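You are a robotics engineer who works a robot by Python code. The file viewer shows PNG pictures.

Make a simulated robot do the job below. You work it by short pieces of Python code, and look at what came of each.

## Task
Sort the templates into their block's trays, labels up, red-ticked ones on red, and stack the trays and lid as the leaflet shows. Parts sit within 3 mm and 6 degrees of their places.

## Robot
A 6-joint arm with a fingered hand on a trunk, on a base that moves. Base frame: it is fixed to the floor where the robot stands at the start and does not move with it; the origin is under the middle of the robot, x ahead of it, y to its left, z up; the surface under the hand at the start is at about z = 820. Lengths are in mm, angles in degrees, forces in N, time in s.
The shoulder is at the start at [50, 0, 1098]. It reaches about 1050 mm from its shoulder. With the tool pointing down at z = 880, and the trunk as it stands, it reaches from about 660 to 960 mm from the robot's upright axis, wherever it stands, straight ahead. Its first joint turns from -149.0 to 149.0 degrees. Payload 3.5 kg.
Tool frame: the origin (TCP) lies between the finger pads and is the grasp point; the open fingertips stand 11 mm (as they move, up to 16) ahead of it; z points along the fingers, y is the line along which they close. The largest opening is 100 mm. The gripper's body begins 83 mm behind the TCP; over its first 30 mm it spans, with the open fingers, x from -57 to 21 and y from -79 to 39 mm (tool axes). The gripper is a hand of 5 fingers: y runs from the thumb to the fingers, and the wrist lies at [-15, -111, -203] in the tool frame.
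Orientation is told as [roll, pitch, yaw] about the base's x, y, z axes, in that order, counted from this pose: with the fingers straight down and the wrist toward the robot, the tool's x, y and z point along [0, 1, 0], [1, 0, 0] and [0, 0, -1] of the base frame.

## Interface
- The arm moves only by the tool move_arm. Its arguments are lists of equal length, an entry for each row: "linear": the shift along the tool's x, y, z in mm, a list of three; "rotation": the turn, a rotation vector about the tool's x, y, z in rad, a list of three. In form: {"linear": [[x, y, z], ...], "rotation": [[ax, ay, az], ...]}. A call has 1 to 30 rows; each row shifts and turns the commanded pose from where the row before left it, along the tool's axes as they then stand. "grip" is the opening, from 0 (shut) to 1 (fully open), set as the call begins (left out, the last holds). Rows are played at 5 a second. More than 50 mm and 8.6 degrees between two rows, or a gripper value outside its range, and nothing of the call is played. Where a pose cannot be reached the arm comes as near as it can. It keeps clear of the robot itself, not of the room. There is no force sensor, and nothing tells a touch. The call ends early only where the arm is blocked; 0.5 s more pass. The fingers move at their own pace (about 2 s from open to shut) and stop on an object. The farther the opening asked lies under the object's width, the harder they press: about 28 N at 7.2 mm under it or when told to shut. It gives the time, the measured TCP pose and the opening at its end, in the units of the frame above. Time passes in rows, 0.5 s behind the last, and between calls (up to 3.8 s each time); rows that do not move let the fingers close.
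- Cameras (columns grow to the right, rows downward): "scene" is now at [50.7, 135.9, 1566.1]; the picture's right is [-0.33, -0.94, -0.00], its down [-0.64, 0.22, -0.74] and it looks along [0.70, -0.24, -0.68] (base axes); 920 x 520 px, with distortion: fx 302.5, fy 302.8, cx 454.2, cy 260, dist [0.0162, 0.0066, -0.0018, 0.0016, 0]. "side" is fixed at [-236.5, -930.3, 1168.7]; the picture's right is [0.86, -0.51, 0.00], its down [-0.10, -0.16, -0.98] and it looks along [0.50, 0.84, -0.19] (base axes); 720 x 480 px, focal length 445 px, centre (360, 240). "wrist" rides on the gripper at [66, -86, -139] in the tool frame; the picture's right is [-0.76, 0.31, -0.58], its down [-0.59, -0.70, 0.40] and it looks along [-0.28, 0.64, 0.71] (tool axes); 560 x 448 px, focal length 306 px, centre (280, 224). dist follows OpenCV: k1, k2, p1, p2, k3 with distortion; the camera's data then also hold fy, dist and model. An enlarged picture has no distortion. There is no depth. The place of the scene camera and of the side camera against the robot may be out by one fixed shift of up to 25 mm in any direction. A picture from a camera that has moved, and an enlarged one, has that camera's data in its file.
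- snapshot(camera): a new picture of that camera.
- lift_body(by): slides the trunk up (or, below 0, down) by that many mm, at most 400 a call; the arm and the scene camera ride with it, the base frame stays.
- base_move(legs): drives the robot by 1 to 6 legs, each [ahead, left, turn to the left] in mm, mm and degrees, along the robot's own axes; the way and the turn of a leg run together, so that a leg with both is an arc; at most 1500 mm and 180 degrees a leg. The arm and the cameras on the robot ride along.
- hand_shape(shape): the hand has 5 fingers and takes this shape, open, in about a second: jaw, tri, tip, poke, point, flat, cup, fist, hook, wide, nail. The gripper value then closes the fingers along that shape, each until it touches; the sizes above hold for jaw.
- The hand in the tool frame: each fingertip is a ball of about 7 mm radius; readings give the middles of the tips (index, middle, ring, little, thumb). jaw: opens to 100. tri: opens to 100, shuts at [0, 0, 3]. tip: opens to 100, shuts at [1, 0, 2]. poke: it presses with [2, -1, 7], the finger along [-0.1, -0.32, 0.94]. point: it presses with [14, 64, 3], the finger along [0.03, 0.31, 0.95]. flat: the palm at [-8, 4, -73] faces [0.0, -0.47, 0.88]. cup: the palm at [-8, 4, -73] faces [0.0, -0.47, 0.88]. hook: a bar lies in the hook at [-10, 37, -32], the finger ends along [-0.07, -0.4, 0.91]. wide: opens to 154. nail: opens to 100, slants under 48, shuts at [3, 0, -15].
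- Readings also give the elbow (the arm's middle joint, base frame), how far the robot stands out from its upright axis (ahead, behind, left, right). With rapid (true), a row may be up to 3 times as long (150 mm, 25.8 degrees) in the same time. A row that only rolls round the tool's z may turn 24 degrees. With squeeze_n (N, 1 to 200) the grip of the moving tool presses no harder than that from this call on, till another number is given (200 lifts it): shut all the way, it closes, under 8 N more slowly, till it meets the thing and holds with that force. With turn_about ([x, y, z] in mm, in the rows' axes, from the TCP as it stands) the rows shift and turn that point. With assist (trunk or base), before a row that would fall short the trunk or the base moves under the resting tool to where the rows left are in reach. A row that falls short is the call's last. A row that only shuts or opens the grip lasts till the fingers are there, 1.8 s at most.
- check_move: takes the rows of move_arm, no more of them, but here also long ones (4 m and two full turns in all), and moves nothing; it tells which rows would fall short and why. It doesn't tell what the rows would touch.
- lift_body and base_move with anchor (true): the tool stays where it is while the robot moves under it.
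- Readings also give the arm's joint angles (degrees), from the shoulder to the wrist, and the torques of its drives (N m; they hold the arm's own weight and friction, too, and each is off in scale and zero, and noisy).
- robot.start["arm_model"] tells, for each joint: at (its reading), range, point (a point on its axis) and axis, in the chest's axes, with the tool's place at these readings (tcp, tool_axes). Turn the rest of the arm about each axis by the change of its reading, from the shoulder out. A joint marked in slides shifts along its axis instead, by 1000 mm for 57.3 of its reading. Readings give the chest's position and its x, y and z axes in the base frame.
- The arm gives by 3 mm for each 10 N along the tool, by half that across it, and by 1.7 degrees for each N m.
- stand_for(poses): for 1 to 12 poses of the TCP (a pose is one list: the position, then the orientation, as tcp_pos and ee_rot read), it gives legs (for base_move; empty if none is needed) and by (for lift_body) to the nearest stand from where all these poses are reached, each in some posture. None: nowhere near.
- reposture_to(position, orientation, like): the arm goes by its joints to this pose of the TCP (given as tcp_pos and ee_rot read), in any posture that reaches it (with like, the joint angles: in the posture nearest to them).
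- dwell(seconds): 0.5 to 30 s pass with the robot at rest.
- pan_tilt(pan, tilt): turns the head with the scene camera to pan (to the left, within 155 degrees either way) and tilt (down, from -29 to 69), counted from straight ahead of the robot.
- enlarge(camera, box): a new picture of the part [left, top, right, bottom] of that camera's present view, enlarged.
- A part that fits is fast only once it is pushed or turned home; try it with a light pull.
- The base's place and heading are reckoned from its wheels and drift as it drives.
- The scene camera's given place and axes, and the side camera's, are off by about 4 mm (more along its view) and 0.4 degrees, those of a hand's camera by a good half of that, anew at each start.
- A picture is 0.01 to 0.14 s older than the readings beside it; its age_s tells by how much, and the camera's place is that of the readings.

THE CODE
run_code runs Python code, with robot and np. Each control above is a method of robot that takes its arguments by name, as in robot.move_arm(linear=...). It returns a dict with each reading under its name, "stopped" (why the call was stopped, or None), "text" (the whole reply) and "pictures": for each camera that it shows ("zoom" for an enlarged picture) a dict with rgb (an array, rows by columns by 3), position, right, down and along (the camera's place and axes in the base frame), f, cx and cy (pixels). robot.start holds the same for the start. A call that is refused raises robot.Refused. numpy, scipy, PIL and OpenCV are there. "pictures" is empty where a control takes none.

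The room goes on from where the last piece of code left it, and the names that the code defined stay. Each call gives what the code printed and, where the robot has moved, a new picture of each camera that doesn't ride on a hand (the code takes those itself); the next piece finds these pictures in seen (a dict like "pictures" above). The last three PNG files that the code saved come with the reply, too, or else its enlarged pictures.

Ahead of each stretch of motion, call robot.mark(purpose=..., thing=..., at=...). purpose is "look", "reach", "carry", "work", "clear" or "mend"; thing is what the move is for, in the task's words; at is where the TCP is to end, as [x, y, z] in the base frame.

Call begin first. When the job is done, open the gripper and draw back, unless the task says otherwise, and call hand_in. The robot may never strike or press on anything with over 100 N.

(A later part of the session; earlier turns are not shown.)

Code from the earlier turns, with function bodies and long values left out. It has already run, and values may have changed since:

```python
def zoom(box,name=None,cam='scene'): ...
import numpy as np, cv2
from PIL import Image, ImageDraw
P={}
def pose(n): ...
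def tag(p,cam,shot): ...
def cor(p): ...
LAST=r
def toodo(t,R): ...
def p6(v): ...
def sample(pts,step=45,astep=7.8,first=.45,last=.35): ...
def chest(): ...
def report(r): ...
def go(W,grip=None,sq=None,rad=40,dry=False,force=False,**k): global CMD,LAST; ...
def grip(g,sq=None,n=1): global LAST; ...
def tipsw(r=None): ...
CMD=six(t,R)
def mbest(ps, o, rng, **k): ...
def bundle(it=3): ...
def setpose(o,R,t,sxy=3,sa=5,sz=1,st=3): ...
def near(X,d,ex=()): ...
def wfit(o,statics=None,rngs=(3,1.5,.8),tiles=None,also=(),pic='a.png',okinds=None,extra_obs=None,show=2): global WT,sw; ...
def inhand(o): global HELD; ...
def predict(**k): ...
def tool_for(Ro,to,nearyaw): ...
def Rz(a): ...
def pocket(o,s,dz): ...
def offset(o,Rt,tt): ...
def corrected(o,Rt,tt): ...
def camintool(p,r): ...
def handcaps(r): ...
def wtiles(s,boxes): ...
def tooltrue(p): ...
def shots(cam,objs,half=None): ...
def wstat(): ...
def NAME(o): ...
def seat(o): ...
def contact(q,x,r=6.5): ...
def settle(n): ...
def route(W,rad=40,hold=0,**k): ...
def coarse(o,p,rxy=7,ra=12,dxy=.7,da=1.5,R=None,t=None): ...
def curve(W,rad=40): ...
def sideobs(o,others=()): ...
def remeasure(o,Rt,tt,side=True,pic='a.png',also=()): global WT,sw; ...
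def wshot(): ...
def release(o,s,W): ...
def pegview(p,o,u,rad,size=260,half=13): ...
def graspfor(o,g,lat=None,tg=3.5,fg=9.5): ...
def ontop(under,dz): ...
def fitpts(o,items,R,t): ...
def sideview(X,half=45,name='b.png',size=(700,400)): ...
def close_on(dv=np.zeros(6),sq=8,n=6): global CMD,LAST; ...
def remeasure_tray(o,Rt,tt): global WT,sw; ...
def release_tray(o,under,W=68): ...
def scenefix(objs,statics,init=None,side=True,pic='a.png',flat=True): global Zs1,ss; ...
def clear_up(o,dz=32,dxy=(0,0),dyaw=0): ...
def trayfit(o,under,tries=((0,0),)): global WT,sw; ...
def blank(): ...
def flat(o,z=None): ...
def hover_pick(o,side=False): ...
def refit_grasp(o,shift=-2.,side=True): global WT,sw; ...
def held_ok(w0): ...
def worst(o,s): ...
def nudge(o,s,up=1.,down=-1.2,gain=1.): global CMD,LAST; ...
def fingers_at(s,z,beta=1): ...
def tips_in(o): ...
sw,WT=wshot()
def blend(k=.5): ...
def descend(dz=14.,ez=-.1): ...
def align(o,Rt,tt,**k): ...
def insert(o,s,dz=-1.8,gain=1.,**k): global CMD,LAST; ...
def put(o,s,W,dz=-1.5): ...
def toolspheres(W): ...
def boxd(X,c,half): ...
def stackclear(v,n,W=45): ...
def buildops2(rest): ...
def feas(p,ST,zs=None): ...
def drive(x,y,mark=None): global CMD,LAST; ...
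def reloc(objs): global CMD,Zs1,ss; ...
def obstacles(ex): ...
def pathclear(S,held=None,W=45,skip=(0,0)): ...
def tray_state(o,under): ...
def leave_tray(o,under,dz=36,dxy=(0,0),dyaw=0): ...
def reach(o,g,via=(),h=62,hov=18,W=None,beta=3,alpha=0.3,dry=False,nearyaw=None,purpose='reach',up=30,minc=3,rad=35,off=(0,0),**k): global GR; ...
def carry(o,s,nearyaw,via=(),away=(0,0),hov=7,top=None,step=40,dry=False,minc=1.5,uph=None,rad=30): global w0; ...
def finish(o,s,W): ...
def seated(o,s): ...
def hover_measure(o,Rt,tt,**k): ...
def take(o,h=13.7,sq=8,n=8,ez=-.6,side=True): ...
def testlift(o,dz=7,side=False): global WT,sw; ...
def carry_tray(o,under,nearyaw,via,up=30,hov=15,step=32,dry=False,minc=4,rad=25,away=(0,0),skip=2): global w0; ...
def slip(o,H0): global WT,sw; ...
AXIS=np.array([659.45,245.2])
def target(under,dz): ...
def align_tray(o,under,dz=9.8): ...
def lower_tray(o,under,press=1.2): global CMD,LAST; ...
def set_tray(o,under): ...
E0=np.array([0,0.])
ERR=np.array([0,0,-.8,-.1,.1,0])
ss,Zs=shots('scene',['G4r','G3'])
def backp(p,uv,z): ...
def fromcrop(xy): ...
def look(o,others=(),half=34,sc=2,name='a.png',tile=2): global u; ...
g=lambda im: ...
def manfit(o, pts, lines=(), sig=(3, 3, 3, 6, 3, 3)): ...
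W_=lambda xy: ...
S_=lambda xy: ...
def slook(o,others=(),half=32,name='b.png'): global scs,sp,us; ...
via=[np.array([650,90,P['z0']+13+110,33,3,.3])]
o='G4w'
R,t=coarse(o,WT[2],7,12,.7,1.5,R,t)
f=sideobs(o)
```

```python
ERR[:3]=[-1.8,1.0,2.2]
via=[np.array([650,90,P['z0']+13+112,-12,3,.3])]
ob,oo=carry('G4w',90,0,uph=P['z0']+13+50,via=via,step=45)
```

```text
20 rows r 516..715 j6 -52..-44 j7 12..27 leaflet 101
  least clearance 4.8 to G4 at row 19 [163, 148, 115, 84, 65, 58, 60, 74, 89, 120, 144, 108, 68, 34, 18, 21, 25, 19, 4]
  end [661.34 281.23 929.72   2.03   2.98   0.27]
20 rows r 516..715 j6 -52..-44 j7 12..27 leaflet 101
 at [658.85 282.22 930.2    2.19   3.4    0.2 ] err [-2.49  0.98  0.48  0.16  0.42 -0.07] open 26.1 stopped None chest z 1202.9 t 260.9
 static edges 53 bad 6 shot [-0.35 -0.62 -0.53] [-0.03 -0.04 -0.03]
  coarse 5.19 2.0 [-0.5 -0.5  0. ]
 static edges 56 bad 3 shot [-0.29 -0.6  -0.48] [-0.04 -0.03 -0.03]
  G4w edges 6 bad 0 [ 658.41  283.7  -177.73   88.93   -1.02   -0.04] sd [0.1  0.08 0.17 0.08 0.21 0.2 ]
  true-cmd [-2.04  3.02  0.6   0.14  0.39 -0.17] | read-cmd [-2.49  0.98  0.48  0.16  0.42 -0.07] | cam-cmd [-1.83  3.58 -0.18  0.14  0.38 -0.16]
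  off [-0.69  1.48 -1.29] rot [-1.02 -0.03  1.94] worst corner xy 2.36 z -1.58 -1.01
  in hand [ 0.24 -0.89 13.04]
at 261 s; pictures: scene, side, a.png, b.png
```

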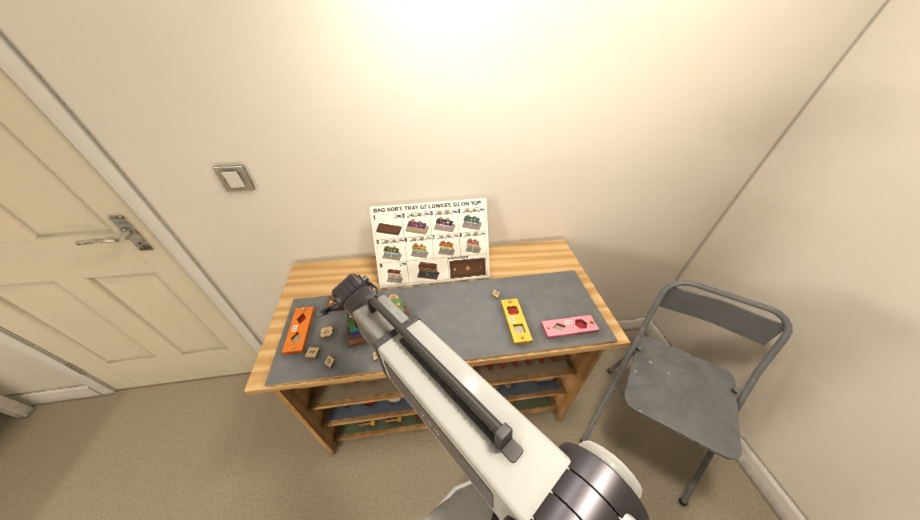

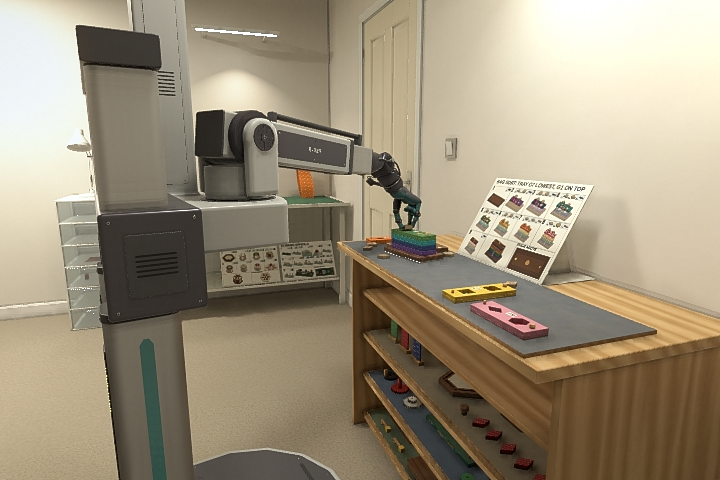

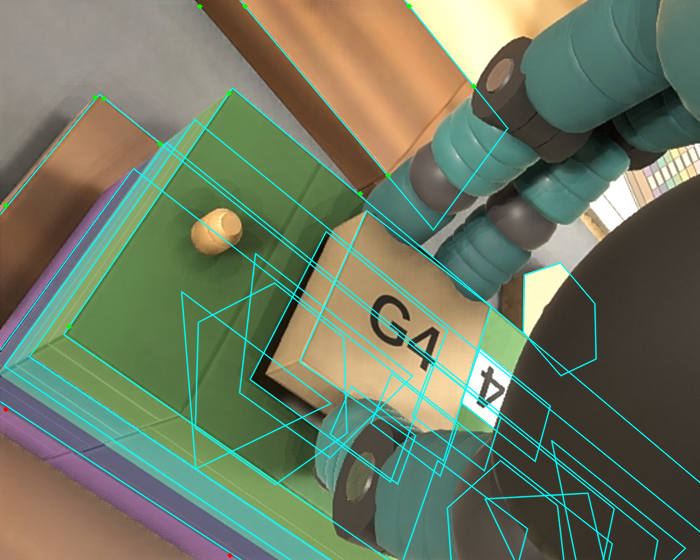

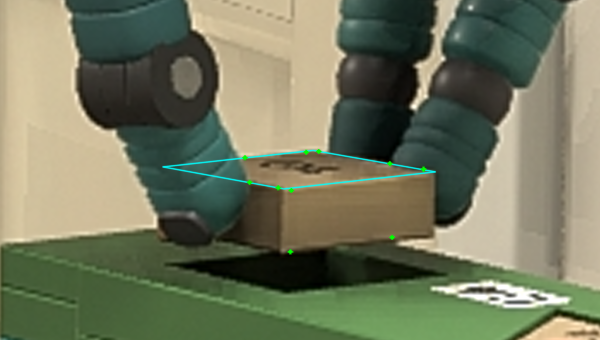

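```python
E0[:]=[-2.1,2.1]
r=finish('G4w',90,42)
```

```text
step [ 0.73 -1.37 -4.7  -1.94 -1.02  0.01]
1 rows r 568..568 j6 -50..-50 j7 29..29 leaflet 176
 at [658.65 282.22 925.3    0.19   2.4    0.2 ] err [-3.42  2.36  0.28  0.1   0.44 -0.07] open 25.9 stopped None chest z 1202.9 t 261.6
 static edges 51 bad 3 shot [ 0.59  0.12 -0.26] [ 0.01  0.01 -0.05]
 static edges 51 bad 2 shot [ 0.58  0.19 -0.22] [-0.    0.01 -0.05]
  G4w edges 6 bad 1 [ 657.49  281.27 -179.44   84.46   -0.48    0.15] sd [0.09 0.09 0.17 0.08 0.22 0.19]
  true-cmd [-3.62  1.97  0.94  0.07  0.37 -0.1 ] | read-cmd [-3.42  2.36  0.28  0.1   0.44 -0.07] | cam-cmd [-3.61  2.44  0.8   0.11  0.36 -0.1 ]
  off [-1.6  -0.95  0.23] rot [-0.48  0.15  0.23] worst corner xy 1.95 z 0.05 0.41
  in hand [-0.02 -0.92 13.16]
  margin -0.67
step [ 1.07  0.9  -2.73 -0.23  0.    0.  ]
 at [661.25 281.52 923.7   -0.31   2.5    0.3 ] err [-1.89  0.76  1.41 -0.17  0.54  0.03] open 26.4 stopped None chest z 1203.0 t 262.4
 static edges 51 bad 4 shot [-0.59  0.06 -0.7 ] [-0.02 -0.05 -0.1 ]
 static edges 50 bad 2 shot [-0.54  0.16 -0.75] [-0.03 -0.05 -0.11]
  G4w edges 6 bad 0 [ 660.15  281.66 -180.07   82.64   -0.39    0.41] sd [0.09 0.08 0.17 0.07 0.19 0.2 ]
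  true-cmd [-2.12  1.33  1.87 -0.19  0.44 -0.06] | read-cmd [-1.89  0.76  1.41 -0.17  0.54  0.03] | cam-cmd [-1.05  0.82  1.92 -0.06  0.42  0.02]
  off [ 1.05 -0.56 -0.59] rot [-0.39  0.41 -0.4 ] worst corner xy 1.34 z -0.81 -0.37
  in hand [ 0.11 -0.82 13.18]
  margin to the pocket wall -0.16
NOT RELEASED
at 262 s; pictures: scene, side, a.png
```

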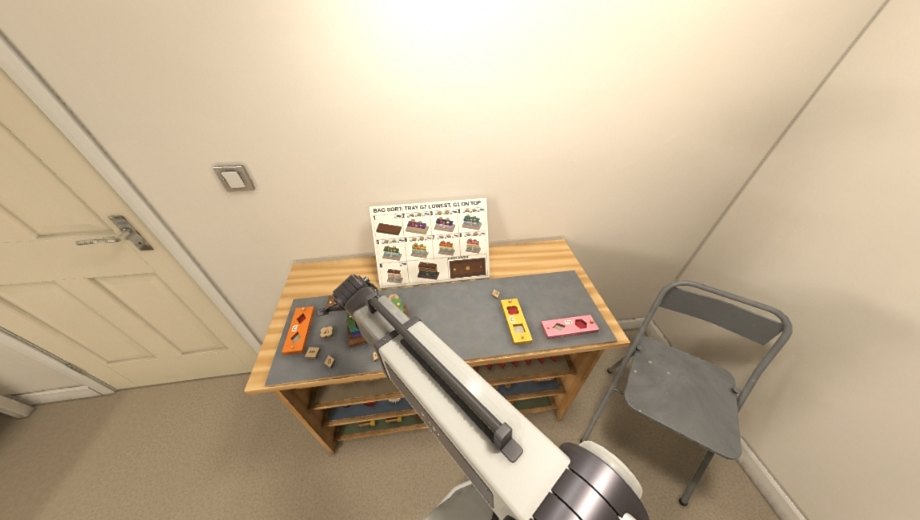

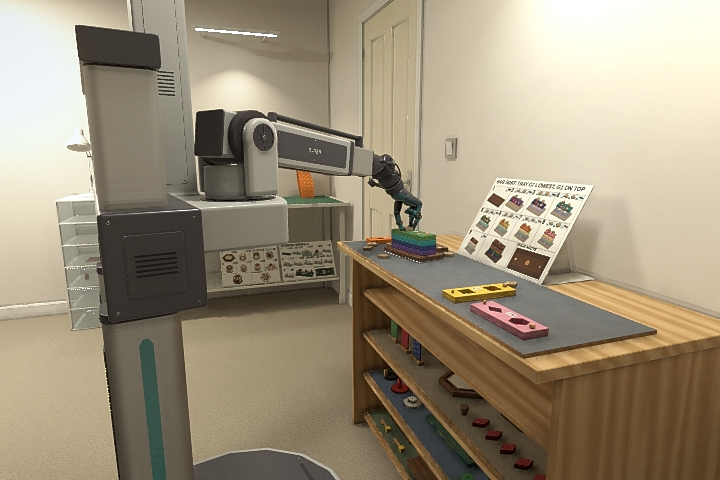

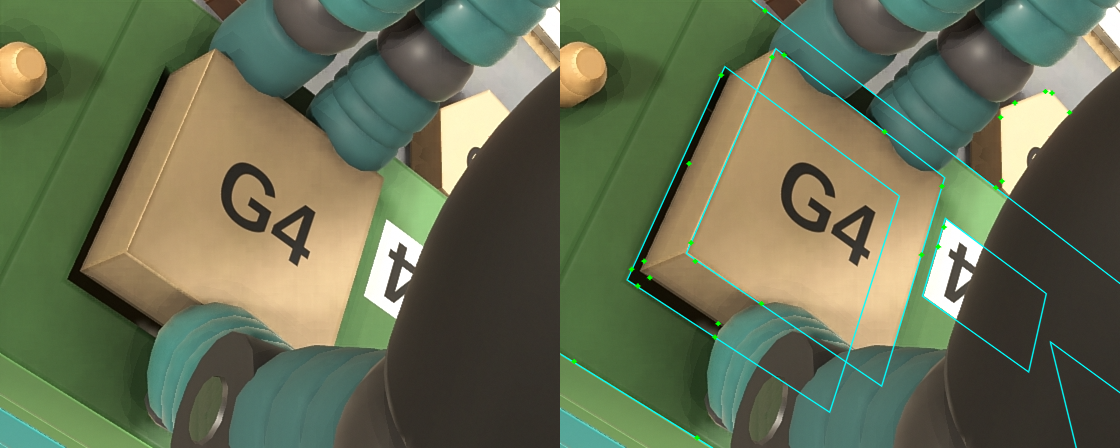

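```python
m=nudge('G4w',90,up=.8,down=-1.0,gain=.7)
z=pose('G4w')[1][2]-pocket('G4w',90,0)[1][2]
if m>0.05 or (m>-.4 and z<-.7): release('G4w',90,42)
else: print('NOT RELEASED')
```

```text
step [-0.74  0.39 -0.2   0.4   0.    0.  ]
 at [659.45 280.32 924.4    0.19   2.4    0.3 ] err [-2.95 -0.83  2.31 -0.07  0.44  0.03] open 27.9 stopped None chest z 1202.9 t 263.2
 static edges 53 bad 4 shot [-0.62 -1.01 -0.  ] [0.06 0.04 0.04]
 static edges 52 bad 3 shot [-0.59 -0.95  0.04] [0.05 0.05 0.04]
  G4w edges 6 bad 0 [ 659.8   282.06 -180.64   82.7     0.21    0.51] sd [0.09 0.08 0.17 0.07 0.19 0.19]
  true-cmd [-1.81  1.1   1.9  -0.08  0.49  0.06] | read-cmd [-2.95 -0.83  2.31 -0.07  0.44  0.03] | cam-cmd [-1.37  1.02  1.77 -0.12  0.51 -0.07]
  off [ 0.7  -0.15 -0.53] rot [ 0.21  0.51 -0.97] worst corner xy 1.06 z -0.73 -0.33
  in hand [ 0.36 -0.72 12.94]
  margin to the pocket wall 0.03
NOT RELEASED
at 263 s; pictures: scene, side, a.png
```

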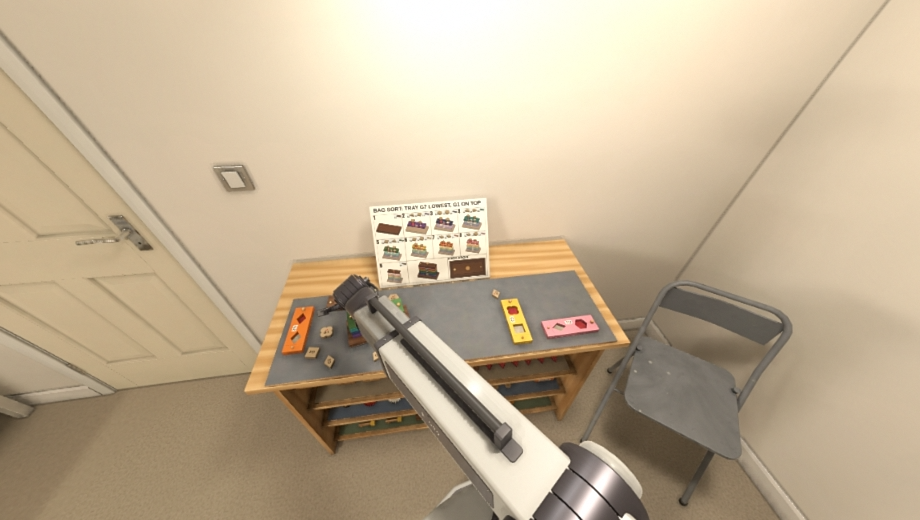

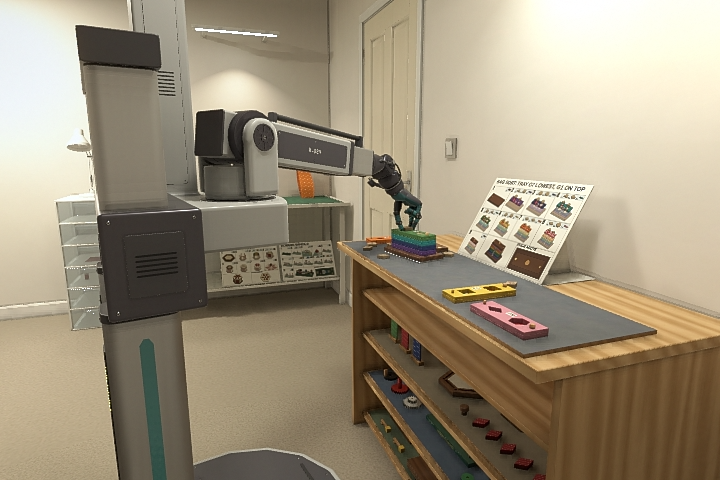

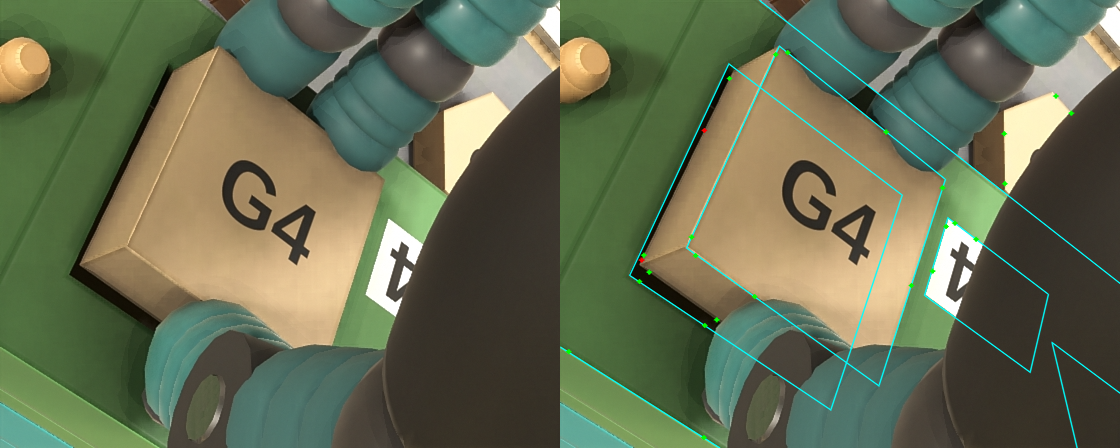

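```python
release('G4w',90,42)
```

```text
at [660.05 282.22 923.     0.19   2.4    0.3 ] err [-2.35  1.07  0.91 -0.07  0.44  0.03] open 43.4 stopped None chest z 1202.9 t 264.7
 tips [[8.9, 28.3, 4.1], [-9.4, 29.4, 3.7], [0.2, -30.2, 3.6]]
 static edges 54 bad 3 shot [0.51 0.04 0.09] [0.02 0.02 0.  ]
  G4w edges 4 bad 0 [ 659.03  281.84 -180.65   71.42   -0.41    0.51] sd [0.11 0.11 0.14 0.08 0.19 0.18]
  true-cmd [-1.96  1.28  1.09 -0.06  0.47  0.03] | read-cmd [-2.35  1.07  0.91 -0.07  0.44  0.03] | cam-cmd [-1.8   2.3   0.91 -0.05  0.52 -0.02]
  off [-0.06 -0.27  0.19] rot [-0.42  0.51 -0.94] worst corner xy 0.62 z -0.07 0.45
at 265 s; pictures: scene, side, a.png
```

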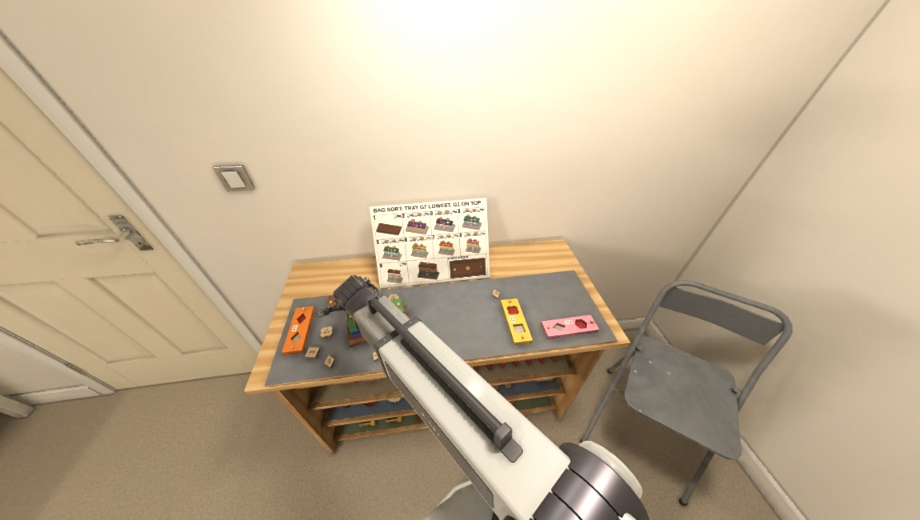

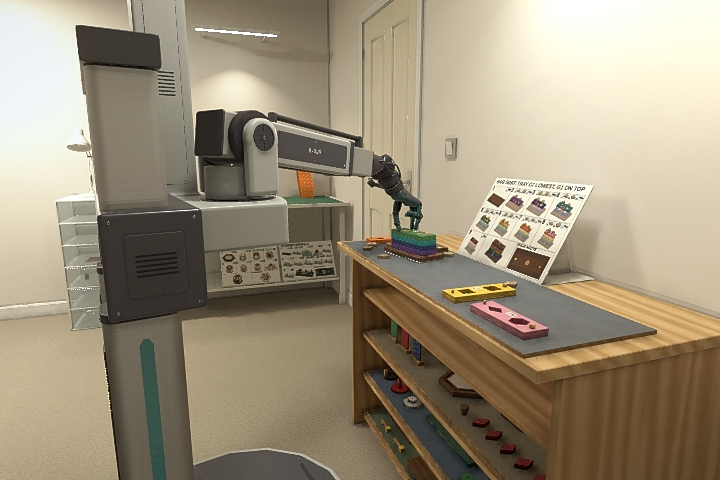

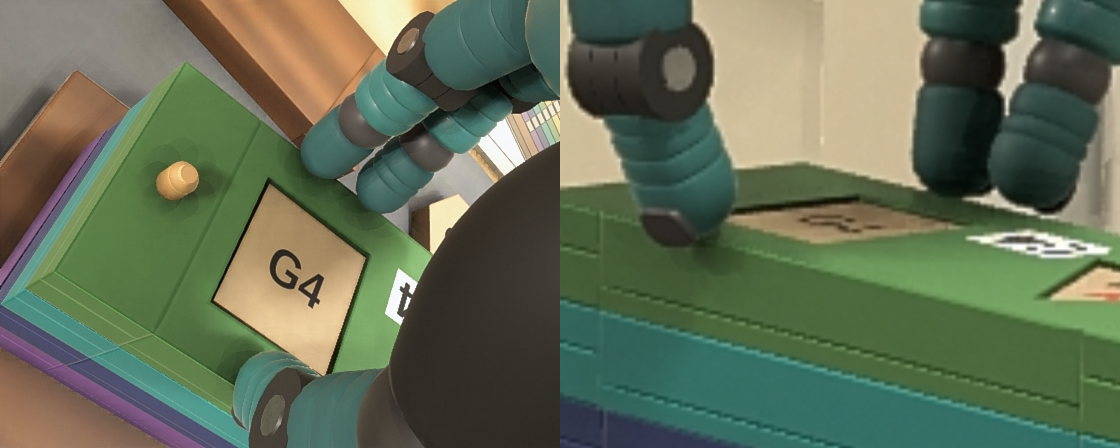

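```python
seated('G4w',90)
ERR[:3]=[-2.3,1.2,1.8]; E0[:]=[-2.3,1.2]
via=[np.array([615,95,P['z0']+13+112,32,3,.3])]
S=reach('G3',270,up=26,tg=5,fg=7,hov=22,beta=3,via=via,dry=True); print(np.round(S[[0,1,2,-3,-2,-1]],1))
r=reach('G3',270,up=26,tg=5,fg=7,hov=22,beta=3,via=via); ob=hover_pick('G3',side=True)
```

```text
grasp [ 531.47 -184.58] 78.57885326463429 opening 70.5
14 rows r 498..618 j6 -93..-48 j7 -119..28 leaflet 184
  least clearance 11.2 to G3 at row 13 [26, 27, 20, 28, 56, 88, 123, 99, 69, 57, 46, 23, 11]
[[ 661.8  278.8  941.1    0.7    2.     0.3]
 [ 652.5  242.2  949.2    6.9    2.2    0.3]
 [ 641.7  199.9  950.4   14.1    2.4    0.3]
 [ 537.1 -174.1  901.9   76.7    2.9    0.3]
 [ 533.8 -185.8  875.9   78.7    2.9    0.3]
 [ 533.8 -185.8  860.6   78.7    2.9    0.3]]
grasp [ 531.47 -184.58] 78.57885326463429 opening 70.5
14 rows r 498..618 j6 -93..-48 j7 -119..28 leaflet 184
  least clearance 11.2 to G3 at row 13 [26, 27, 20, 28, 56, 88, 123, 99, 69, 57, 46, 23, 11]
14 rows r 498..618 j6 -93..-48 j7 -119..28 leaflet 184
 at [ 531.11 -184.99  865.1    78.79    3.1     0.6 ] err [-2.66  0.79  4.54  0.11  0.2   0.3 ] open 70.2 stopped None chest z 1202.7 t 268.6
 static edges 1 bad 0 shot [-0.55 -0.56  0.13] [-0.03  0.03 -0.06]
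  G3 edges 21 bad 0 [ 531.11 -186.19  168.62    0.      0.      0.  ] sd [0.1  0.08 0.07 0.   0.   0.  ]
  true-cmd [-3.47  2.01  3.58  0.08  0.12  0.21] | read-cmd [-2.66  0.79  4.54  0.11  0.2   0.3 ] | cam-cmd [-2.77  2.25  3.2   0.08  0.18  0.16]
at 269 s; pictures: scene, side, a.png
```

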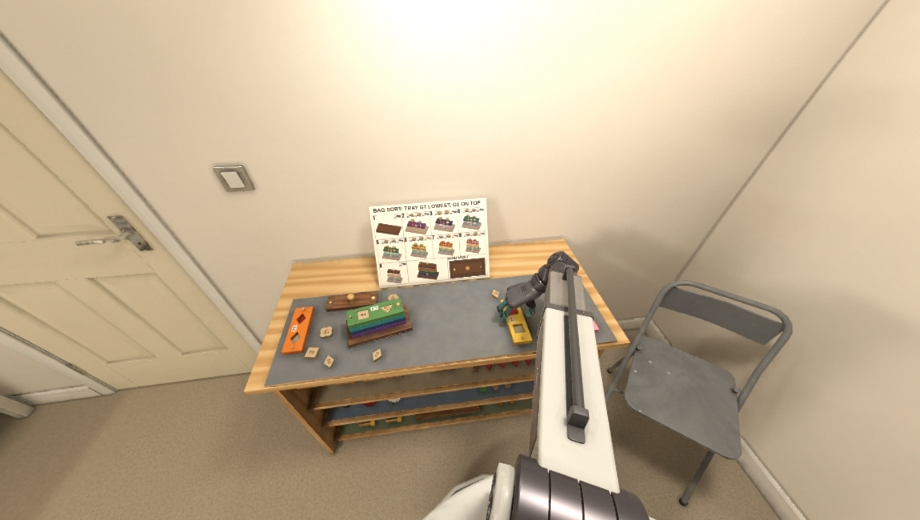

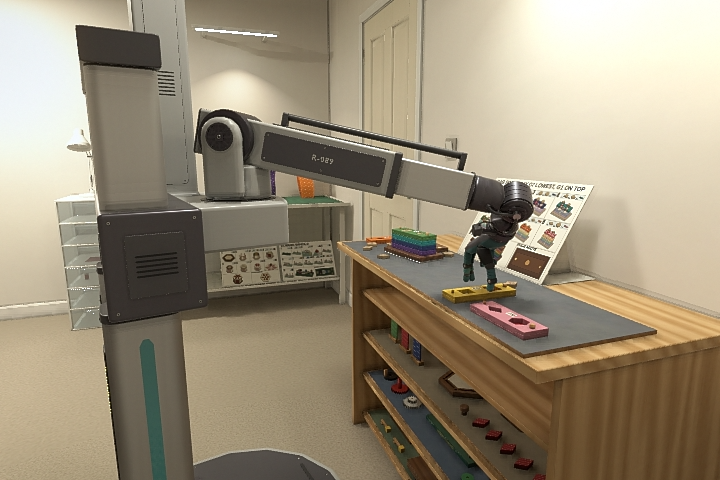

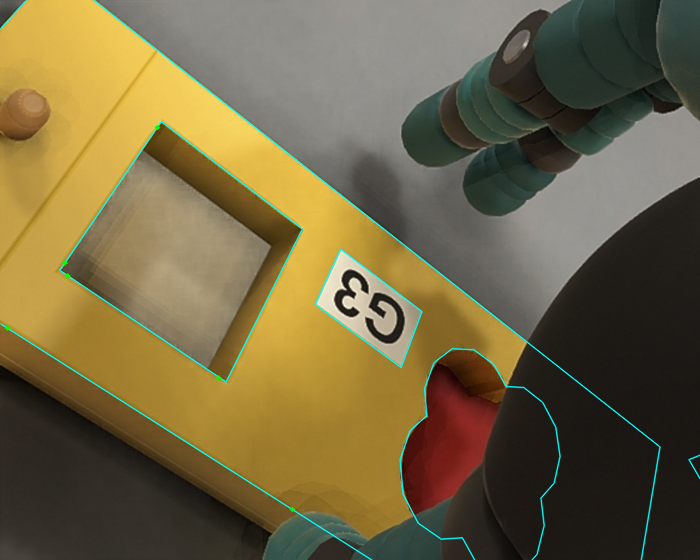

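```python
_wfit=wfit
def wfit(o,*a,**k):
    try: return _wfit(o,*a,**k)
    except ValueError as e:
        if o is None: print('  (no static edges)'); return [],[]
        raise
E0[:]=[-3,1.7]
ob,oo=take('G3',13.0,200,7,ez=2.8)
```

```text
step [  0.81  -0.59 -22.    -0.14  -0.02  -0.21]
3 rows r 619..624 j6 -91..-90 j7 -120..-119 leaflet 186
 at [ 534.21 -188.28  842.7    78.79    3.1     0.5 ] err [-0.37 -1.92  4.14  0.25  0.22  0.41] open 70.2 stopped None chest z 1202.7 t 269.6
 static edges 20 bad 0 shot [-0.26 -0.18 -0.26] [-0.    0.07 -0.03]
  true-cmd [-0.64 -0.92  3.69  0.24  0.08  0.41] | read-cmd [-0.37 -1.92  4.14  0.25  0.22  0.41] | cam-cmd [0.25 0.25 3.37 0.21 0.08 0.35]
  to grasp [ 2.5  -2.71] height 13.89
 at [ 535.11 -187.28  841.6    78.79    3.1     0.7 ] err [ 0.53 -0.92  4.2   0.25  0.22  0.61] open 47.0 stopped None chest z 1202.7 t 271.6
 tips [[8.4, 31.2, 3.6], [-9.1, 32.2, 4.5], [0.0, -34.5, 4.3]]
 static edges 1 bad 0 shot [-0.07  0.16 -0.13] [ 0.02  0.   -0.01]
 static edges 1 bad 0 shot [-1.24 -0.7  -0.54] [-0.02  0.09 -0.07]
  G3 edges 18 bad 0 [ 530.83 -188.53  168.88    0.07    0.22   -0.07] sd [0.15 0.09 0.08 0.06 0.08 0.04]
  true-cmd [-1.79 -1.28  4.01  0.18  0.12  0.54] | read-cmd [ 0.53 -0.92  4.2   0.25  0.22  0.61] | cam-cmd [-0.55 -1.79  4.43  0.11  0.26  0.43]
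  in hand [ 2.42 -1.11 12.88]
  tips in part [[6.4, -32.5, 8.5], [-11.2, -33.4, 8.5], [-1.9, 33.3, 9.2]]
at 272 s; pictures: scene, side, a.png
```

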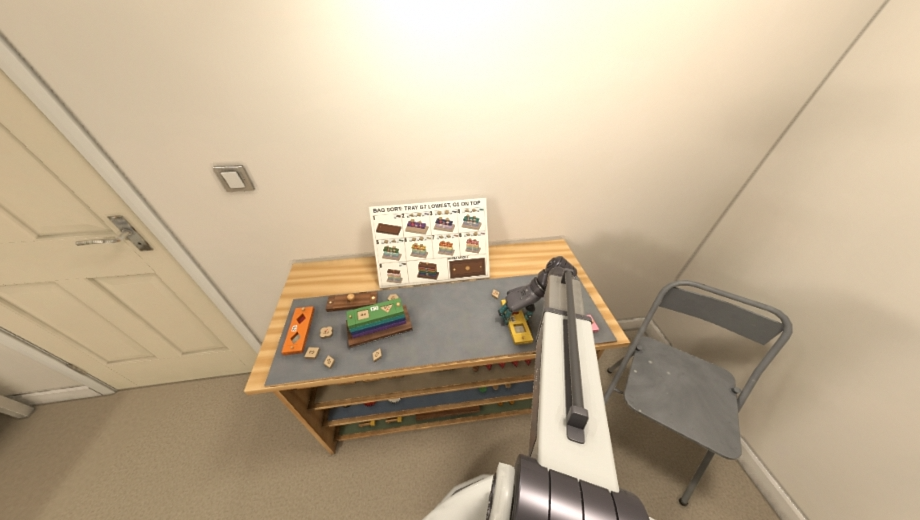

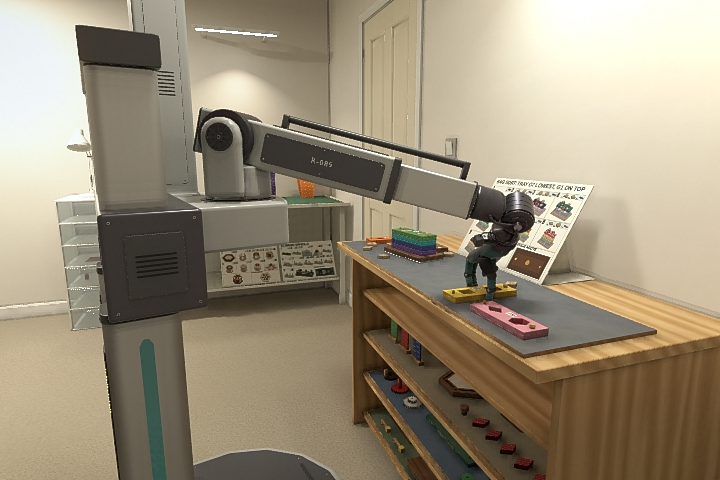

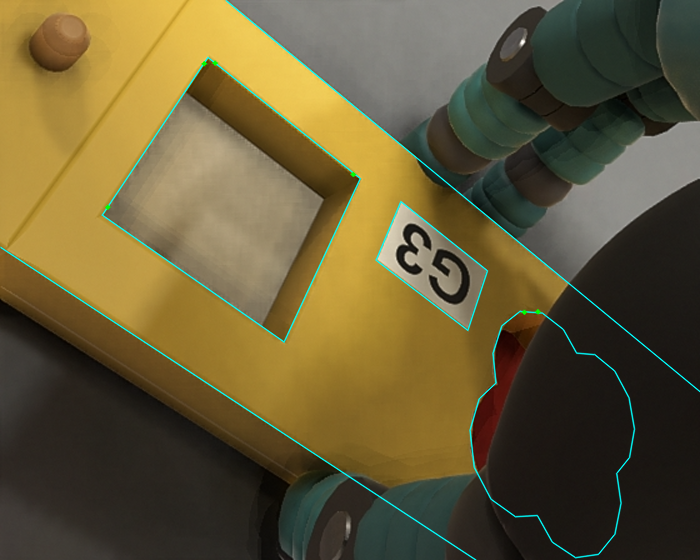

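```python
ERR[:3]=[-2.0,1.2,1.6]; E0[:]=[-2.1,1.3]; H0=HELD
via=[(615,55,112,22)]
S=carry_tray('G3','G4',0,via,up=42,dry=True)
ob,oo=carry_tray('G3','G4',0,via,up=42); print('slip',HELD[2]-H0[2]); d=tray_state('G3','G4')
```

```text
18 rows r 497..621 j6 -92..-48 j7 -120..24 leaflet 172
  least clearance 4.8 to G4peg at row 17 [37, 45, 55, 66, 81, 100, 79, 48, 30, 26, 18, 17, 20, 17, 12, 4]
18 rows r 497..621 j6 -92..-48 j7 -120..24 leaflet 172
  least clearance 4.8 to G4peg at row 17 [37, 45, 55, 66, 81, 100, 79, 48, 30, 26, 18, 17, 20, 17, 12, 4]
18 rows r 497..621 j6 -92..-48 j7 -120..24 leaflet 172
 at [659.71 243.32 937.2    0.39   3.3    0.6 ] err [-2.93  1.11 -0.75  0.16  0.42 -0.26] open 0.1 stopped None chest z 1202.3 t 276.6
Traceback (most recent call last):
  File "code158", line 4, in <module>
    ob,oo=carry_tray('G3','G4',0,via,up=42); print('slip',HELD[2]-H0[2]); d=tray_state('G3','G4')
          ~~~~~~~~~~^^^^^^^^^^^^^^^^^^^^^^^
  File "code104", line 11, in carry_tray
    go(Wp,rad=rad,step=step,astep=7,hold=1); held_ok(w0); return hover_measure(o,Rt,tt)
                                             ~~~~~~~^^^^
  File "code74", line 5, in held_ok
    def held_ok(w0): assert abs(LAST['opening']-w0)<5,('grip changed',w0,LAST['opening'])
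                            ^^^^^^^^^^^^^^^^^^^^^^^^^
AssertionError: ('grip changed', 47.0, 0.1)
at 277 s; pictures: scene, side
```

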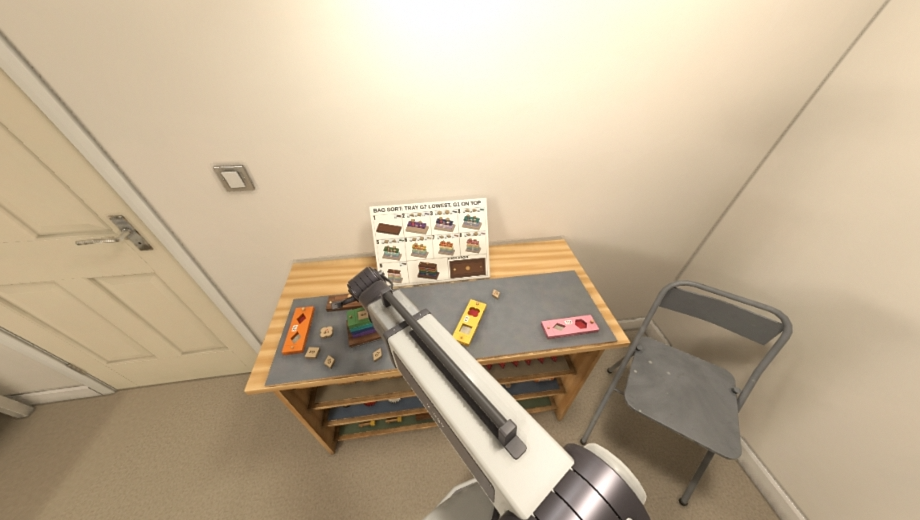

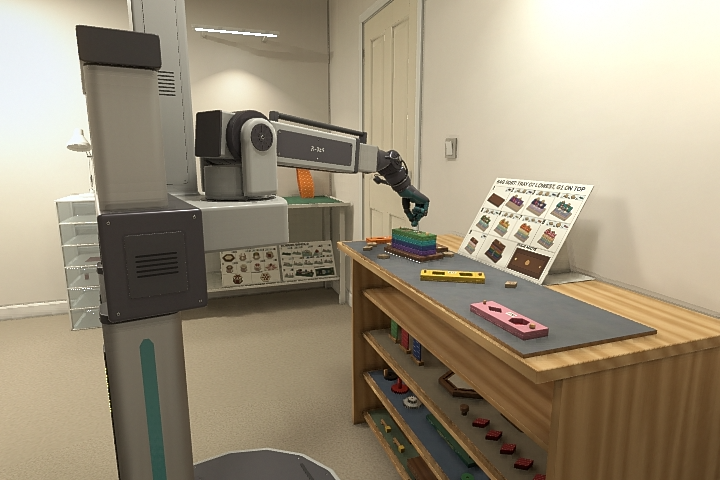

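```python
HELD=None
z=zoom([420,270,540,360],'b.png')
q_=cor(tag(seen['scene'],'scene',ss)) if False else None
ss,Zs1=shots('scene',['G1','G2r','G2','lid'])
z=tag(zoom([430,280,520,355]),'scene',ss); Image.fromarray(z['rgb'].astype(np.uint8)).save('a.png'); print(z['rgb'].shape)
```

```text
(518, 920, 3)
at 277 s; pictures: b.png, a.png
```

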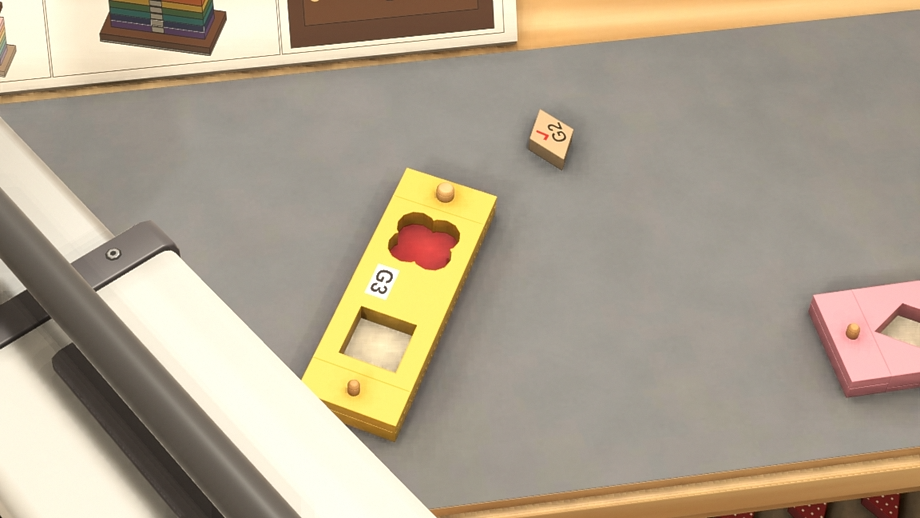

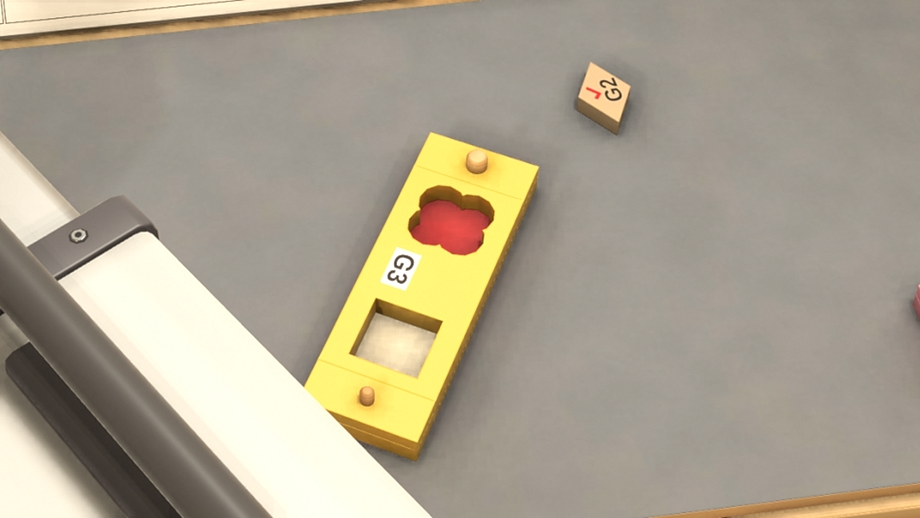

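```python
zt=P['z0']+16
c1=backp(z,(431,133),zt); c2=backp(z,(539,167),zt); c3=backp(z,(417,444),zt); print(c1,c2,c3,np.linalg.norm(c1-c2),np.linalg.norm(c2-c3))
e=(c3-c2)[:2]; ang=np.degrees(np.arctan2(e[1],e[0])); cen=(c1+c3)/2; print(ang,cen)
setpose('G3',Rz(ang),np.r_[cen[:2],P['z0']],2,4,1e-3,1e-3)
ob=scenefix(['G3'],['G1','G2r','G2'],side=True)
```

```text
[659.17 -76.04 844.36] [ 620.71 -119.2   844.36] [493.73  -4.75 844.36] 57.81049309752418 170.9377236613016
137.97172349404553 [576.45 -40.4  844.36]
G3 [576.71 -40.73 137.98   0.     0.     0.  ] edges 60 bad 0
at 277 s; pictures: a.png
```

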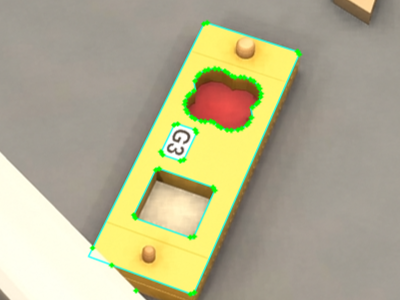

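```python
ERR[:3]=[-2.3,.8,2.5]; E0[:]=[-2,.6]
via=[np.array([628,110,P['z0']+13+108,20,3,.3])]
S=reach('G3',270,up=8,tg=5,fg=7,hov=22,beta=3,via=via,dry=True)
r=reach('G3',270,up=8,tg=5,fg=7,hov=22,beta=3,via=via,purpose='mend'); ob=hover_pick('G3',side=True)
```

```text
grasp [577.81 -39.5 ] 47.98427089876486 opening 70.5
10 rows r 497..548 j6 -65..-48 j7 -84..20 leaflet 175
  least clearance 9.6 to G3 at row 9 [23, 20, 29, 53, 73, 61, 45, 21, 9]
grasp [577.81 -39.5 ] 47.98427089876486 opening 70.5
10 rows r 497..548 j6 -65..-48 j7 -84..20 leaflet 175
  least clearance 9.6 to G3 at row 9 [23, 20, 29, 53, 73, 61, 45, 21, 9]
10 rows r 497..548 j6 -65..-48 j7 -84..20 leaflet 175
 at [580.47 -37.71 860.6   48.09   3.3    0.4 ] err [0.35 2.59 0.74 0.01 0.4  0.1 ] open 71.9 stopped None chest z 1201.5 t 279.8
 static edges 0 bad 0 shot [-0.79 -0.26 -1.82] [ 0.03  0.06 -0.04]
  G3 edges 21 bad 0 [576.63 -40.78 138.06   0.     0.     0.  ] sd [0.13 0.14 0.08 0.   0.   0.  ]
  true-cmd [-1.51  2.99  1.56 -0.06  0.37  0.06] | read-cmd [0.35 2.59 0.74 0.01 0.4  0.1 ] | cam-cmd [ 0.54  3.54  0.91 -0.06  0.46 -0.08]
at 280 s; pictures: scene, side, a.png
```

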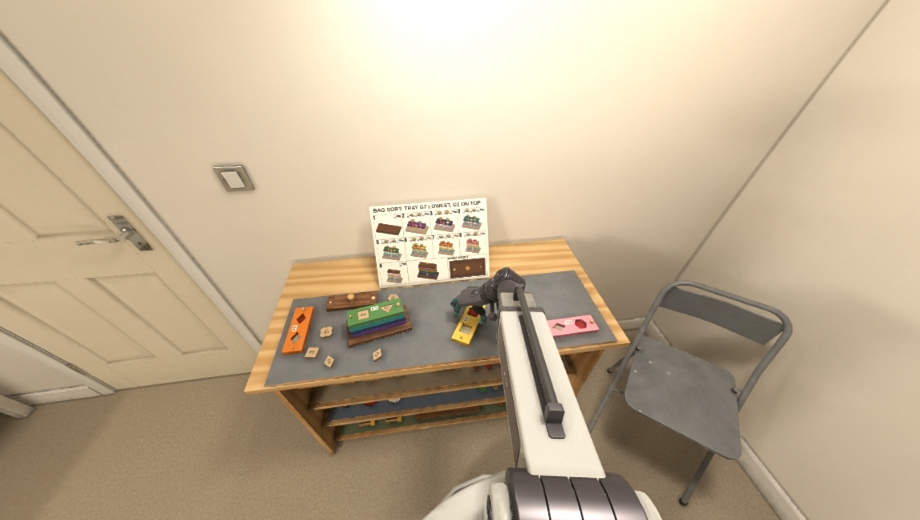

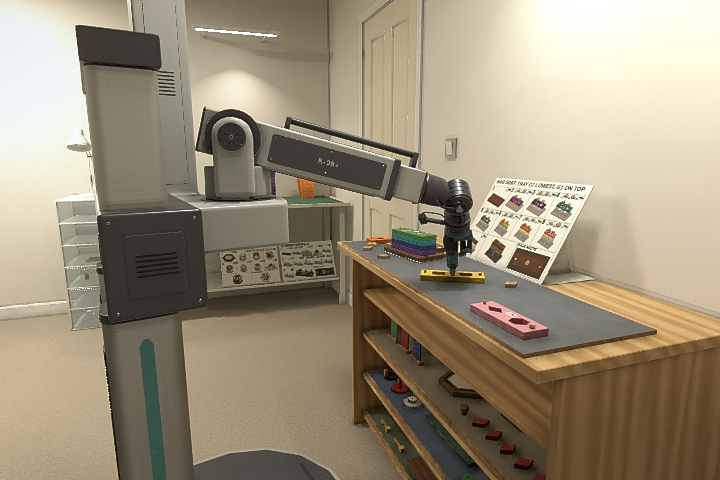

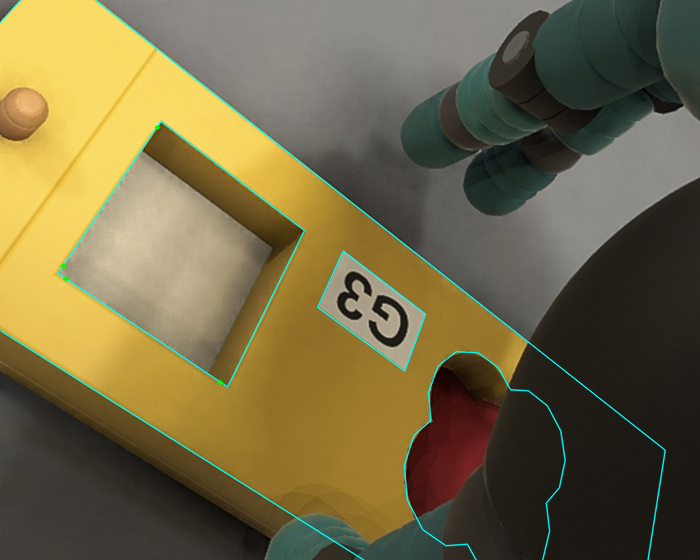

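```python
E0[:]=[-1.6,1.8]
ob,oo=take('G3',13.5,200,11,ez=1.9); print(LAST['text'][:900])
```

```text
step [ -0.81  -1.41 -19.9    0.03  -0.27  -0.06]
3 rows r 534..538 j6 -63..-62 j7 -86..-84 leaflet 165
 at [578.68 -41.81 841.6   48.09   2.9    0.4 ] err [-0.63 -0.1   1.64 -0.02  0.27  0.16] open 71.9 stopped None chest z 1201.5 t 280.8
 static edges 19 bad 0 shot [-1.01 -0.6  -0.5 ] [ 0.01  0.09 -0.03]
  true-cmd [-1.77  0.58  1.92 -0.03  0.18  0.23] | read-cmd [-0.63 -0.1   1.64 -0.02  0.27  0.16] | cam-cmd [-0.31 -0.19  2.69 -0.05  0.26  0.19]
  to grasp [-0.2  -1.58] height 13.52
 at [577.97 -40.91 842.8   48.09   2.7    0.6 ] err [-1.33  0.8   2.84 -0.02  0.07  0.36] open 46.7 stopped None chest z 1201.5 t 284.0
 tips [[8.8, 30.9, 3.8], [-9.0, 31.9, 3.9], [-0.2, -34.8, 4.4]]
  (no static edges)
 static edges 0 bad 0 shot [ 0.05  0.02 -0.07] [ 0.03  0.   -0.01]
  G3 edges 17 bad 0 [576.39 -40.98 138.04  -0.05   0.28  -0.25] sd [0.38 0.42 0.1  0.15 0.08 0.08]
  true-cmd [-1.51  1.03  2.57 -0.07  0.14  0.33] | read-cmd [-1.33  0.8   2.84 -0.02  0.07  0.36] | cam-cmd [-1.63  1.5   2.21 -0.09  0.2   0.26]
  in hand [ 1.54 -1.01 14.17]
  tips in part [[7.8, -32.1, 9.5], [-10.0, -33.1, 10.2], [-1.3, 33.6, 10.4]]
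time_s: 284.0
tcp_pos: [578.0, -43.2, 842.8]
ee_rot: [-2.7, 0.6, 48.0]
opening: 46.7
shape: tri
fingertips: [[8.8, 30.9, 3.8], [-9.0, 31.9, 3.9], [-23.2, -19.2, -54.5], [-32.2, -17.2, -61.9], [-0.2, -34.8, 4.4]]
joint angles: [21.1, 73.2, 0.0, 3.3, 37.7, -62.0, -85.0]
joint torques: [0.0, 12.67, 1.57, -8.71, 0.68, 0.02, 0.03]
elbow: [419.4, -93.3, 1075.9]
joints allow a turn about the tool's z of: [30.0, -110.0]
trunk travel left (down, up): [-697.0, 13.0]
robot x, y, heading: [-21.3, 57.2, 0.1]
stands out: [657.0, 334.0, 319.0, 319.0]
chest position: [-20.4, 57.6, 1201.5]
chest axes: [[1.0, 0.0001, 0.0009], [-0.0001, 1.0, -0.0003], [-0.0009, 0.0003, 1.0]]
head pan, tilt: [-19.1, 42.5]
at 284 s; pictures: scene, side, a.png
```

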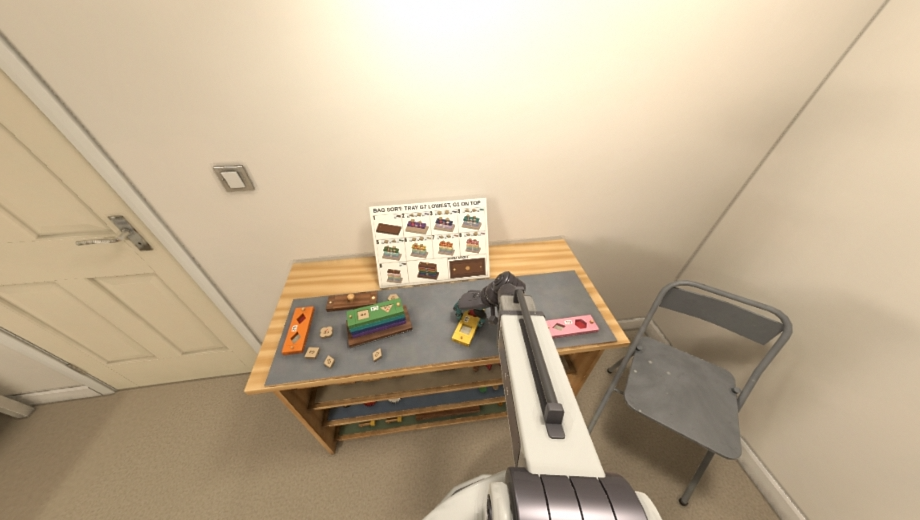

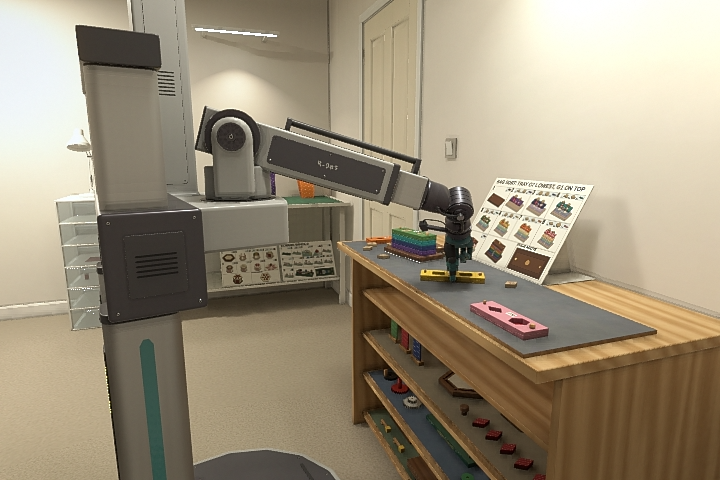

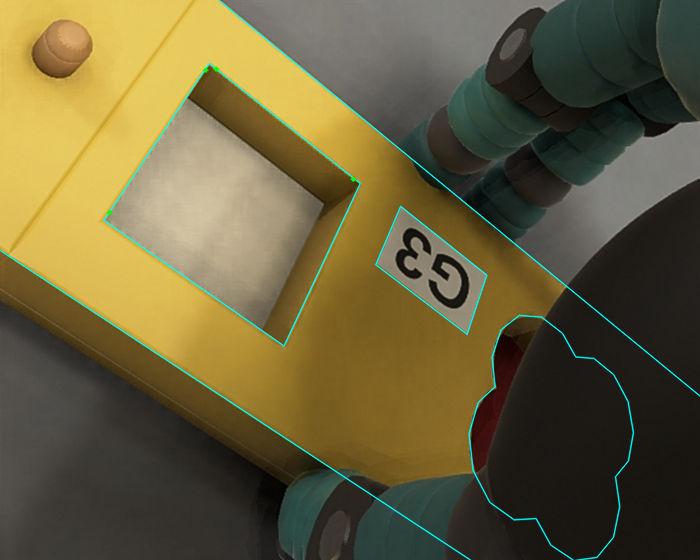

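```python
H0=HELD; robot.mark(purpose='carry',thing=NAME('G3'),at=toodo(np.r_[AXIS,P['z0']+97],np.eye(3))[0].round(1).tolist())
go([CMD+[0,0,12,0,0,0]],hold=3,step=8); slip('G3',H0); print(np.array(LAST['fingertips'])[[0,1,4]], LAST['joint torques'] if 'joint torques' in LAST else [k for k in LAST]); slook('G3',half=60)
```

```text
3 rows r 535..537 j6 -63..-62 j7 -85..-85 leaflet 167
 at [577.37 -41.21 854.7   48.09   3.     0.5 ] err [-1.93  0.5   2.74 -0.02  0.37  0.26] open 46.3 stopped None chest z 1201.5 t 285.3
  (no static edges)
  coarse 3.27 0.0 [-0.5  0.2  0. ]
 static edges 0 bad 0 shot [-0.85 -0.21  0.14] [-0.02  0.1  -0.1 ]
  G3 edges 17 bad 0 [575.7  -40.59 138.19  11.1    0.    -1.16] sd [0.41 0.46 0.1  0.16 0.08 0.08]
  in hand [ 1.47 -1.01 14.39]
  slip [-0.07 -0.    0.21] [-0.33 -0.78 -0.12] tips [[7.6, -32.2, 9.6], [-10.2, -33.1, 10.1], [-1.2, 33.6, 10.8]] 46.3
[[  8.8  30.9   3.8]
 [ -9.   31.9   3.9]
 [ -0.2 -34.8   4.4]] [0.46, 14.9, 1.49, -9.0, 0.75, 0.16, -0.1]
at 285 s; pictures: scene, side, a.png, b.png
```

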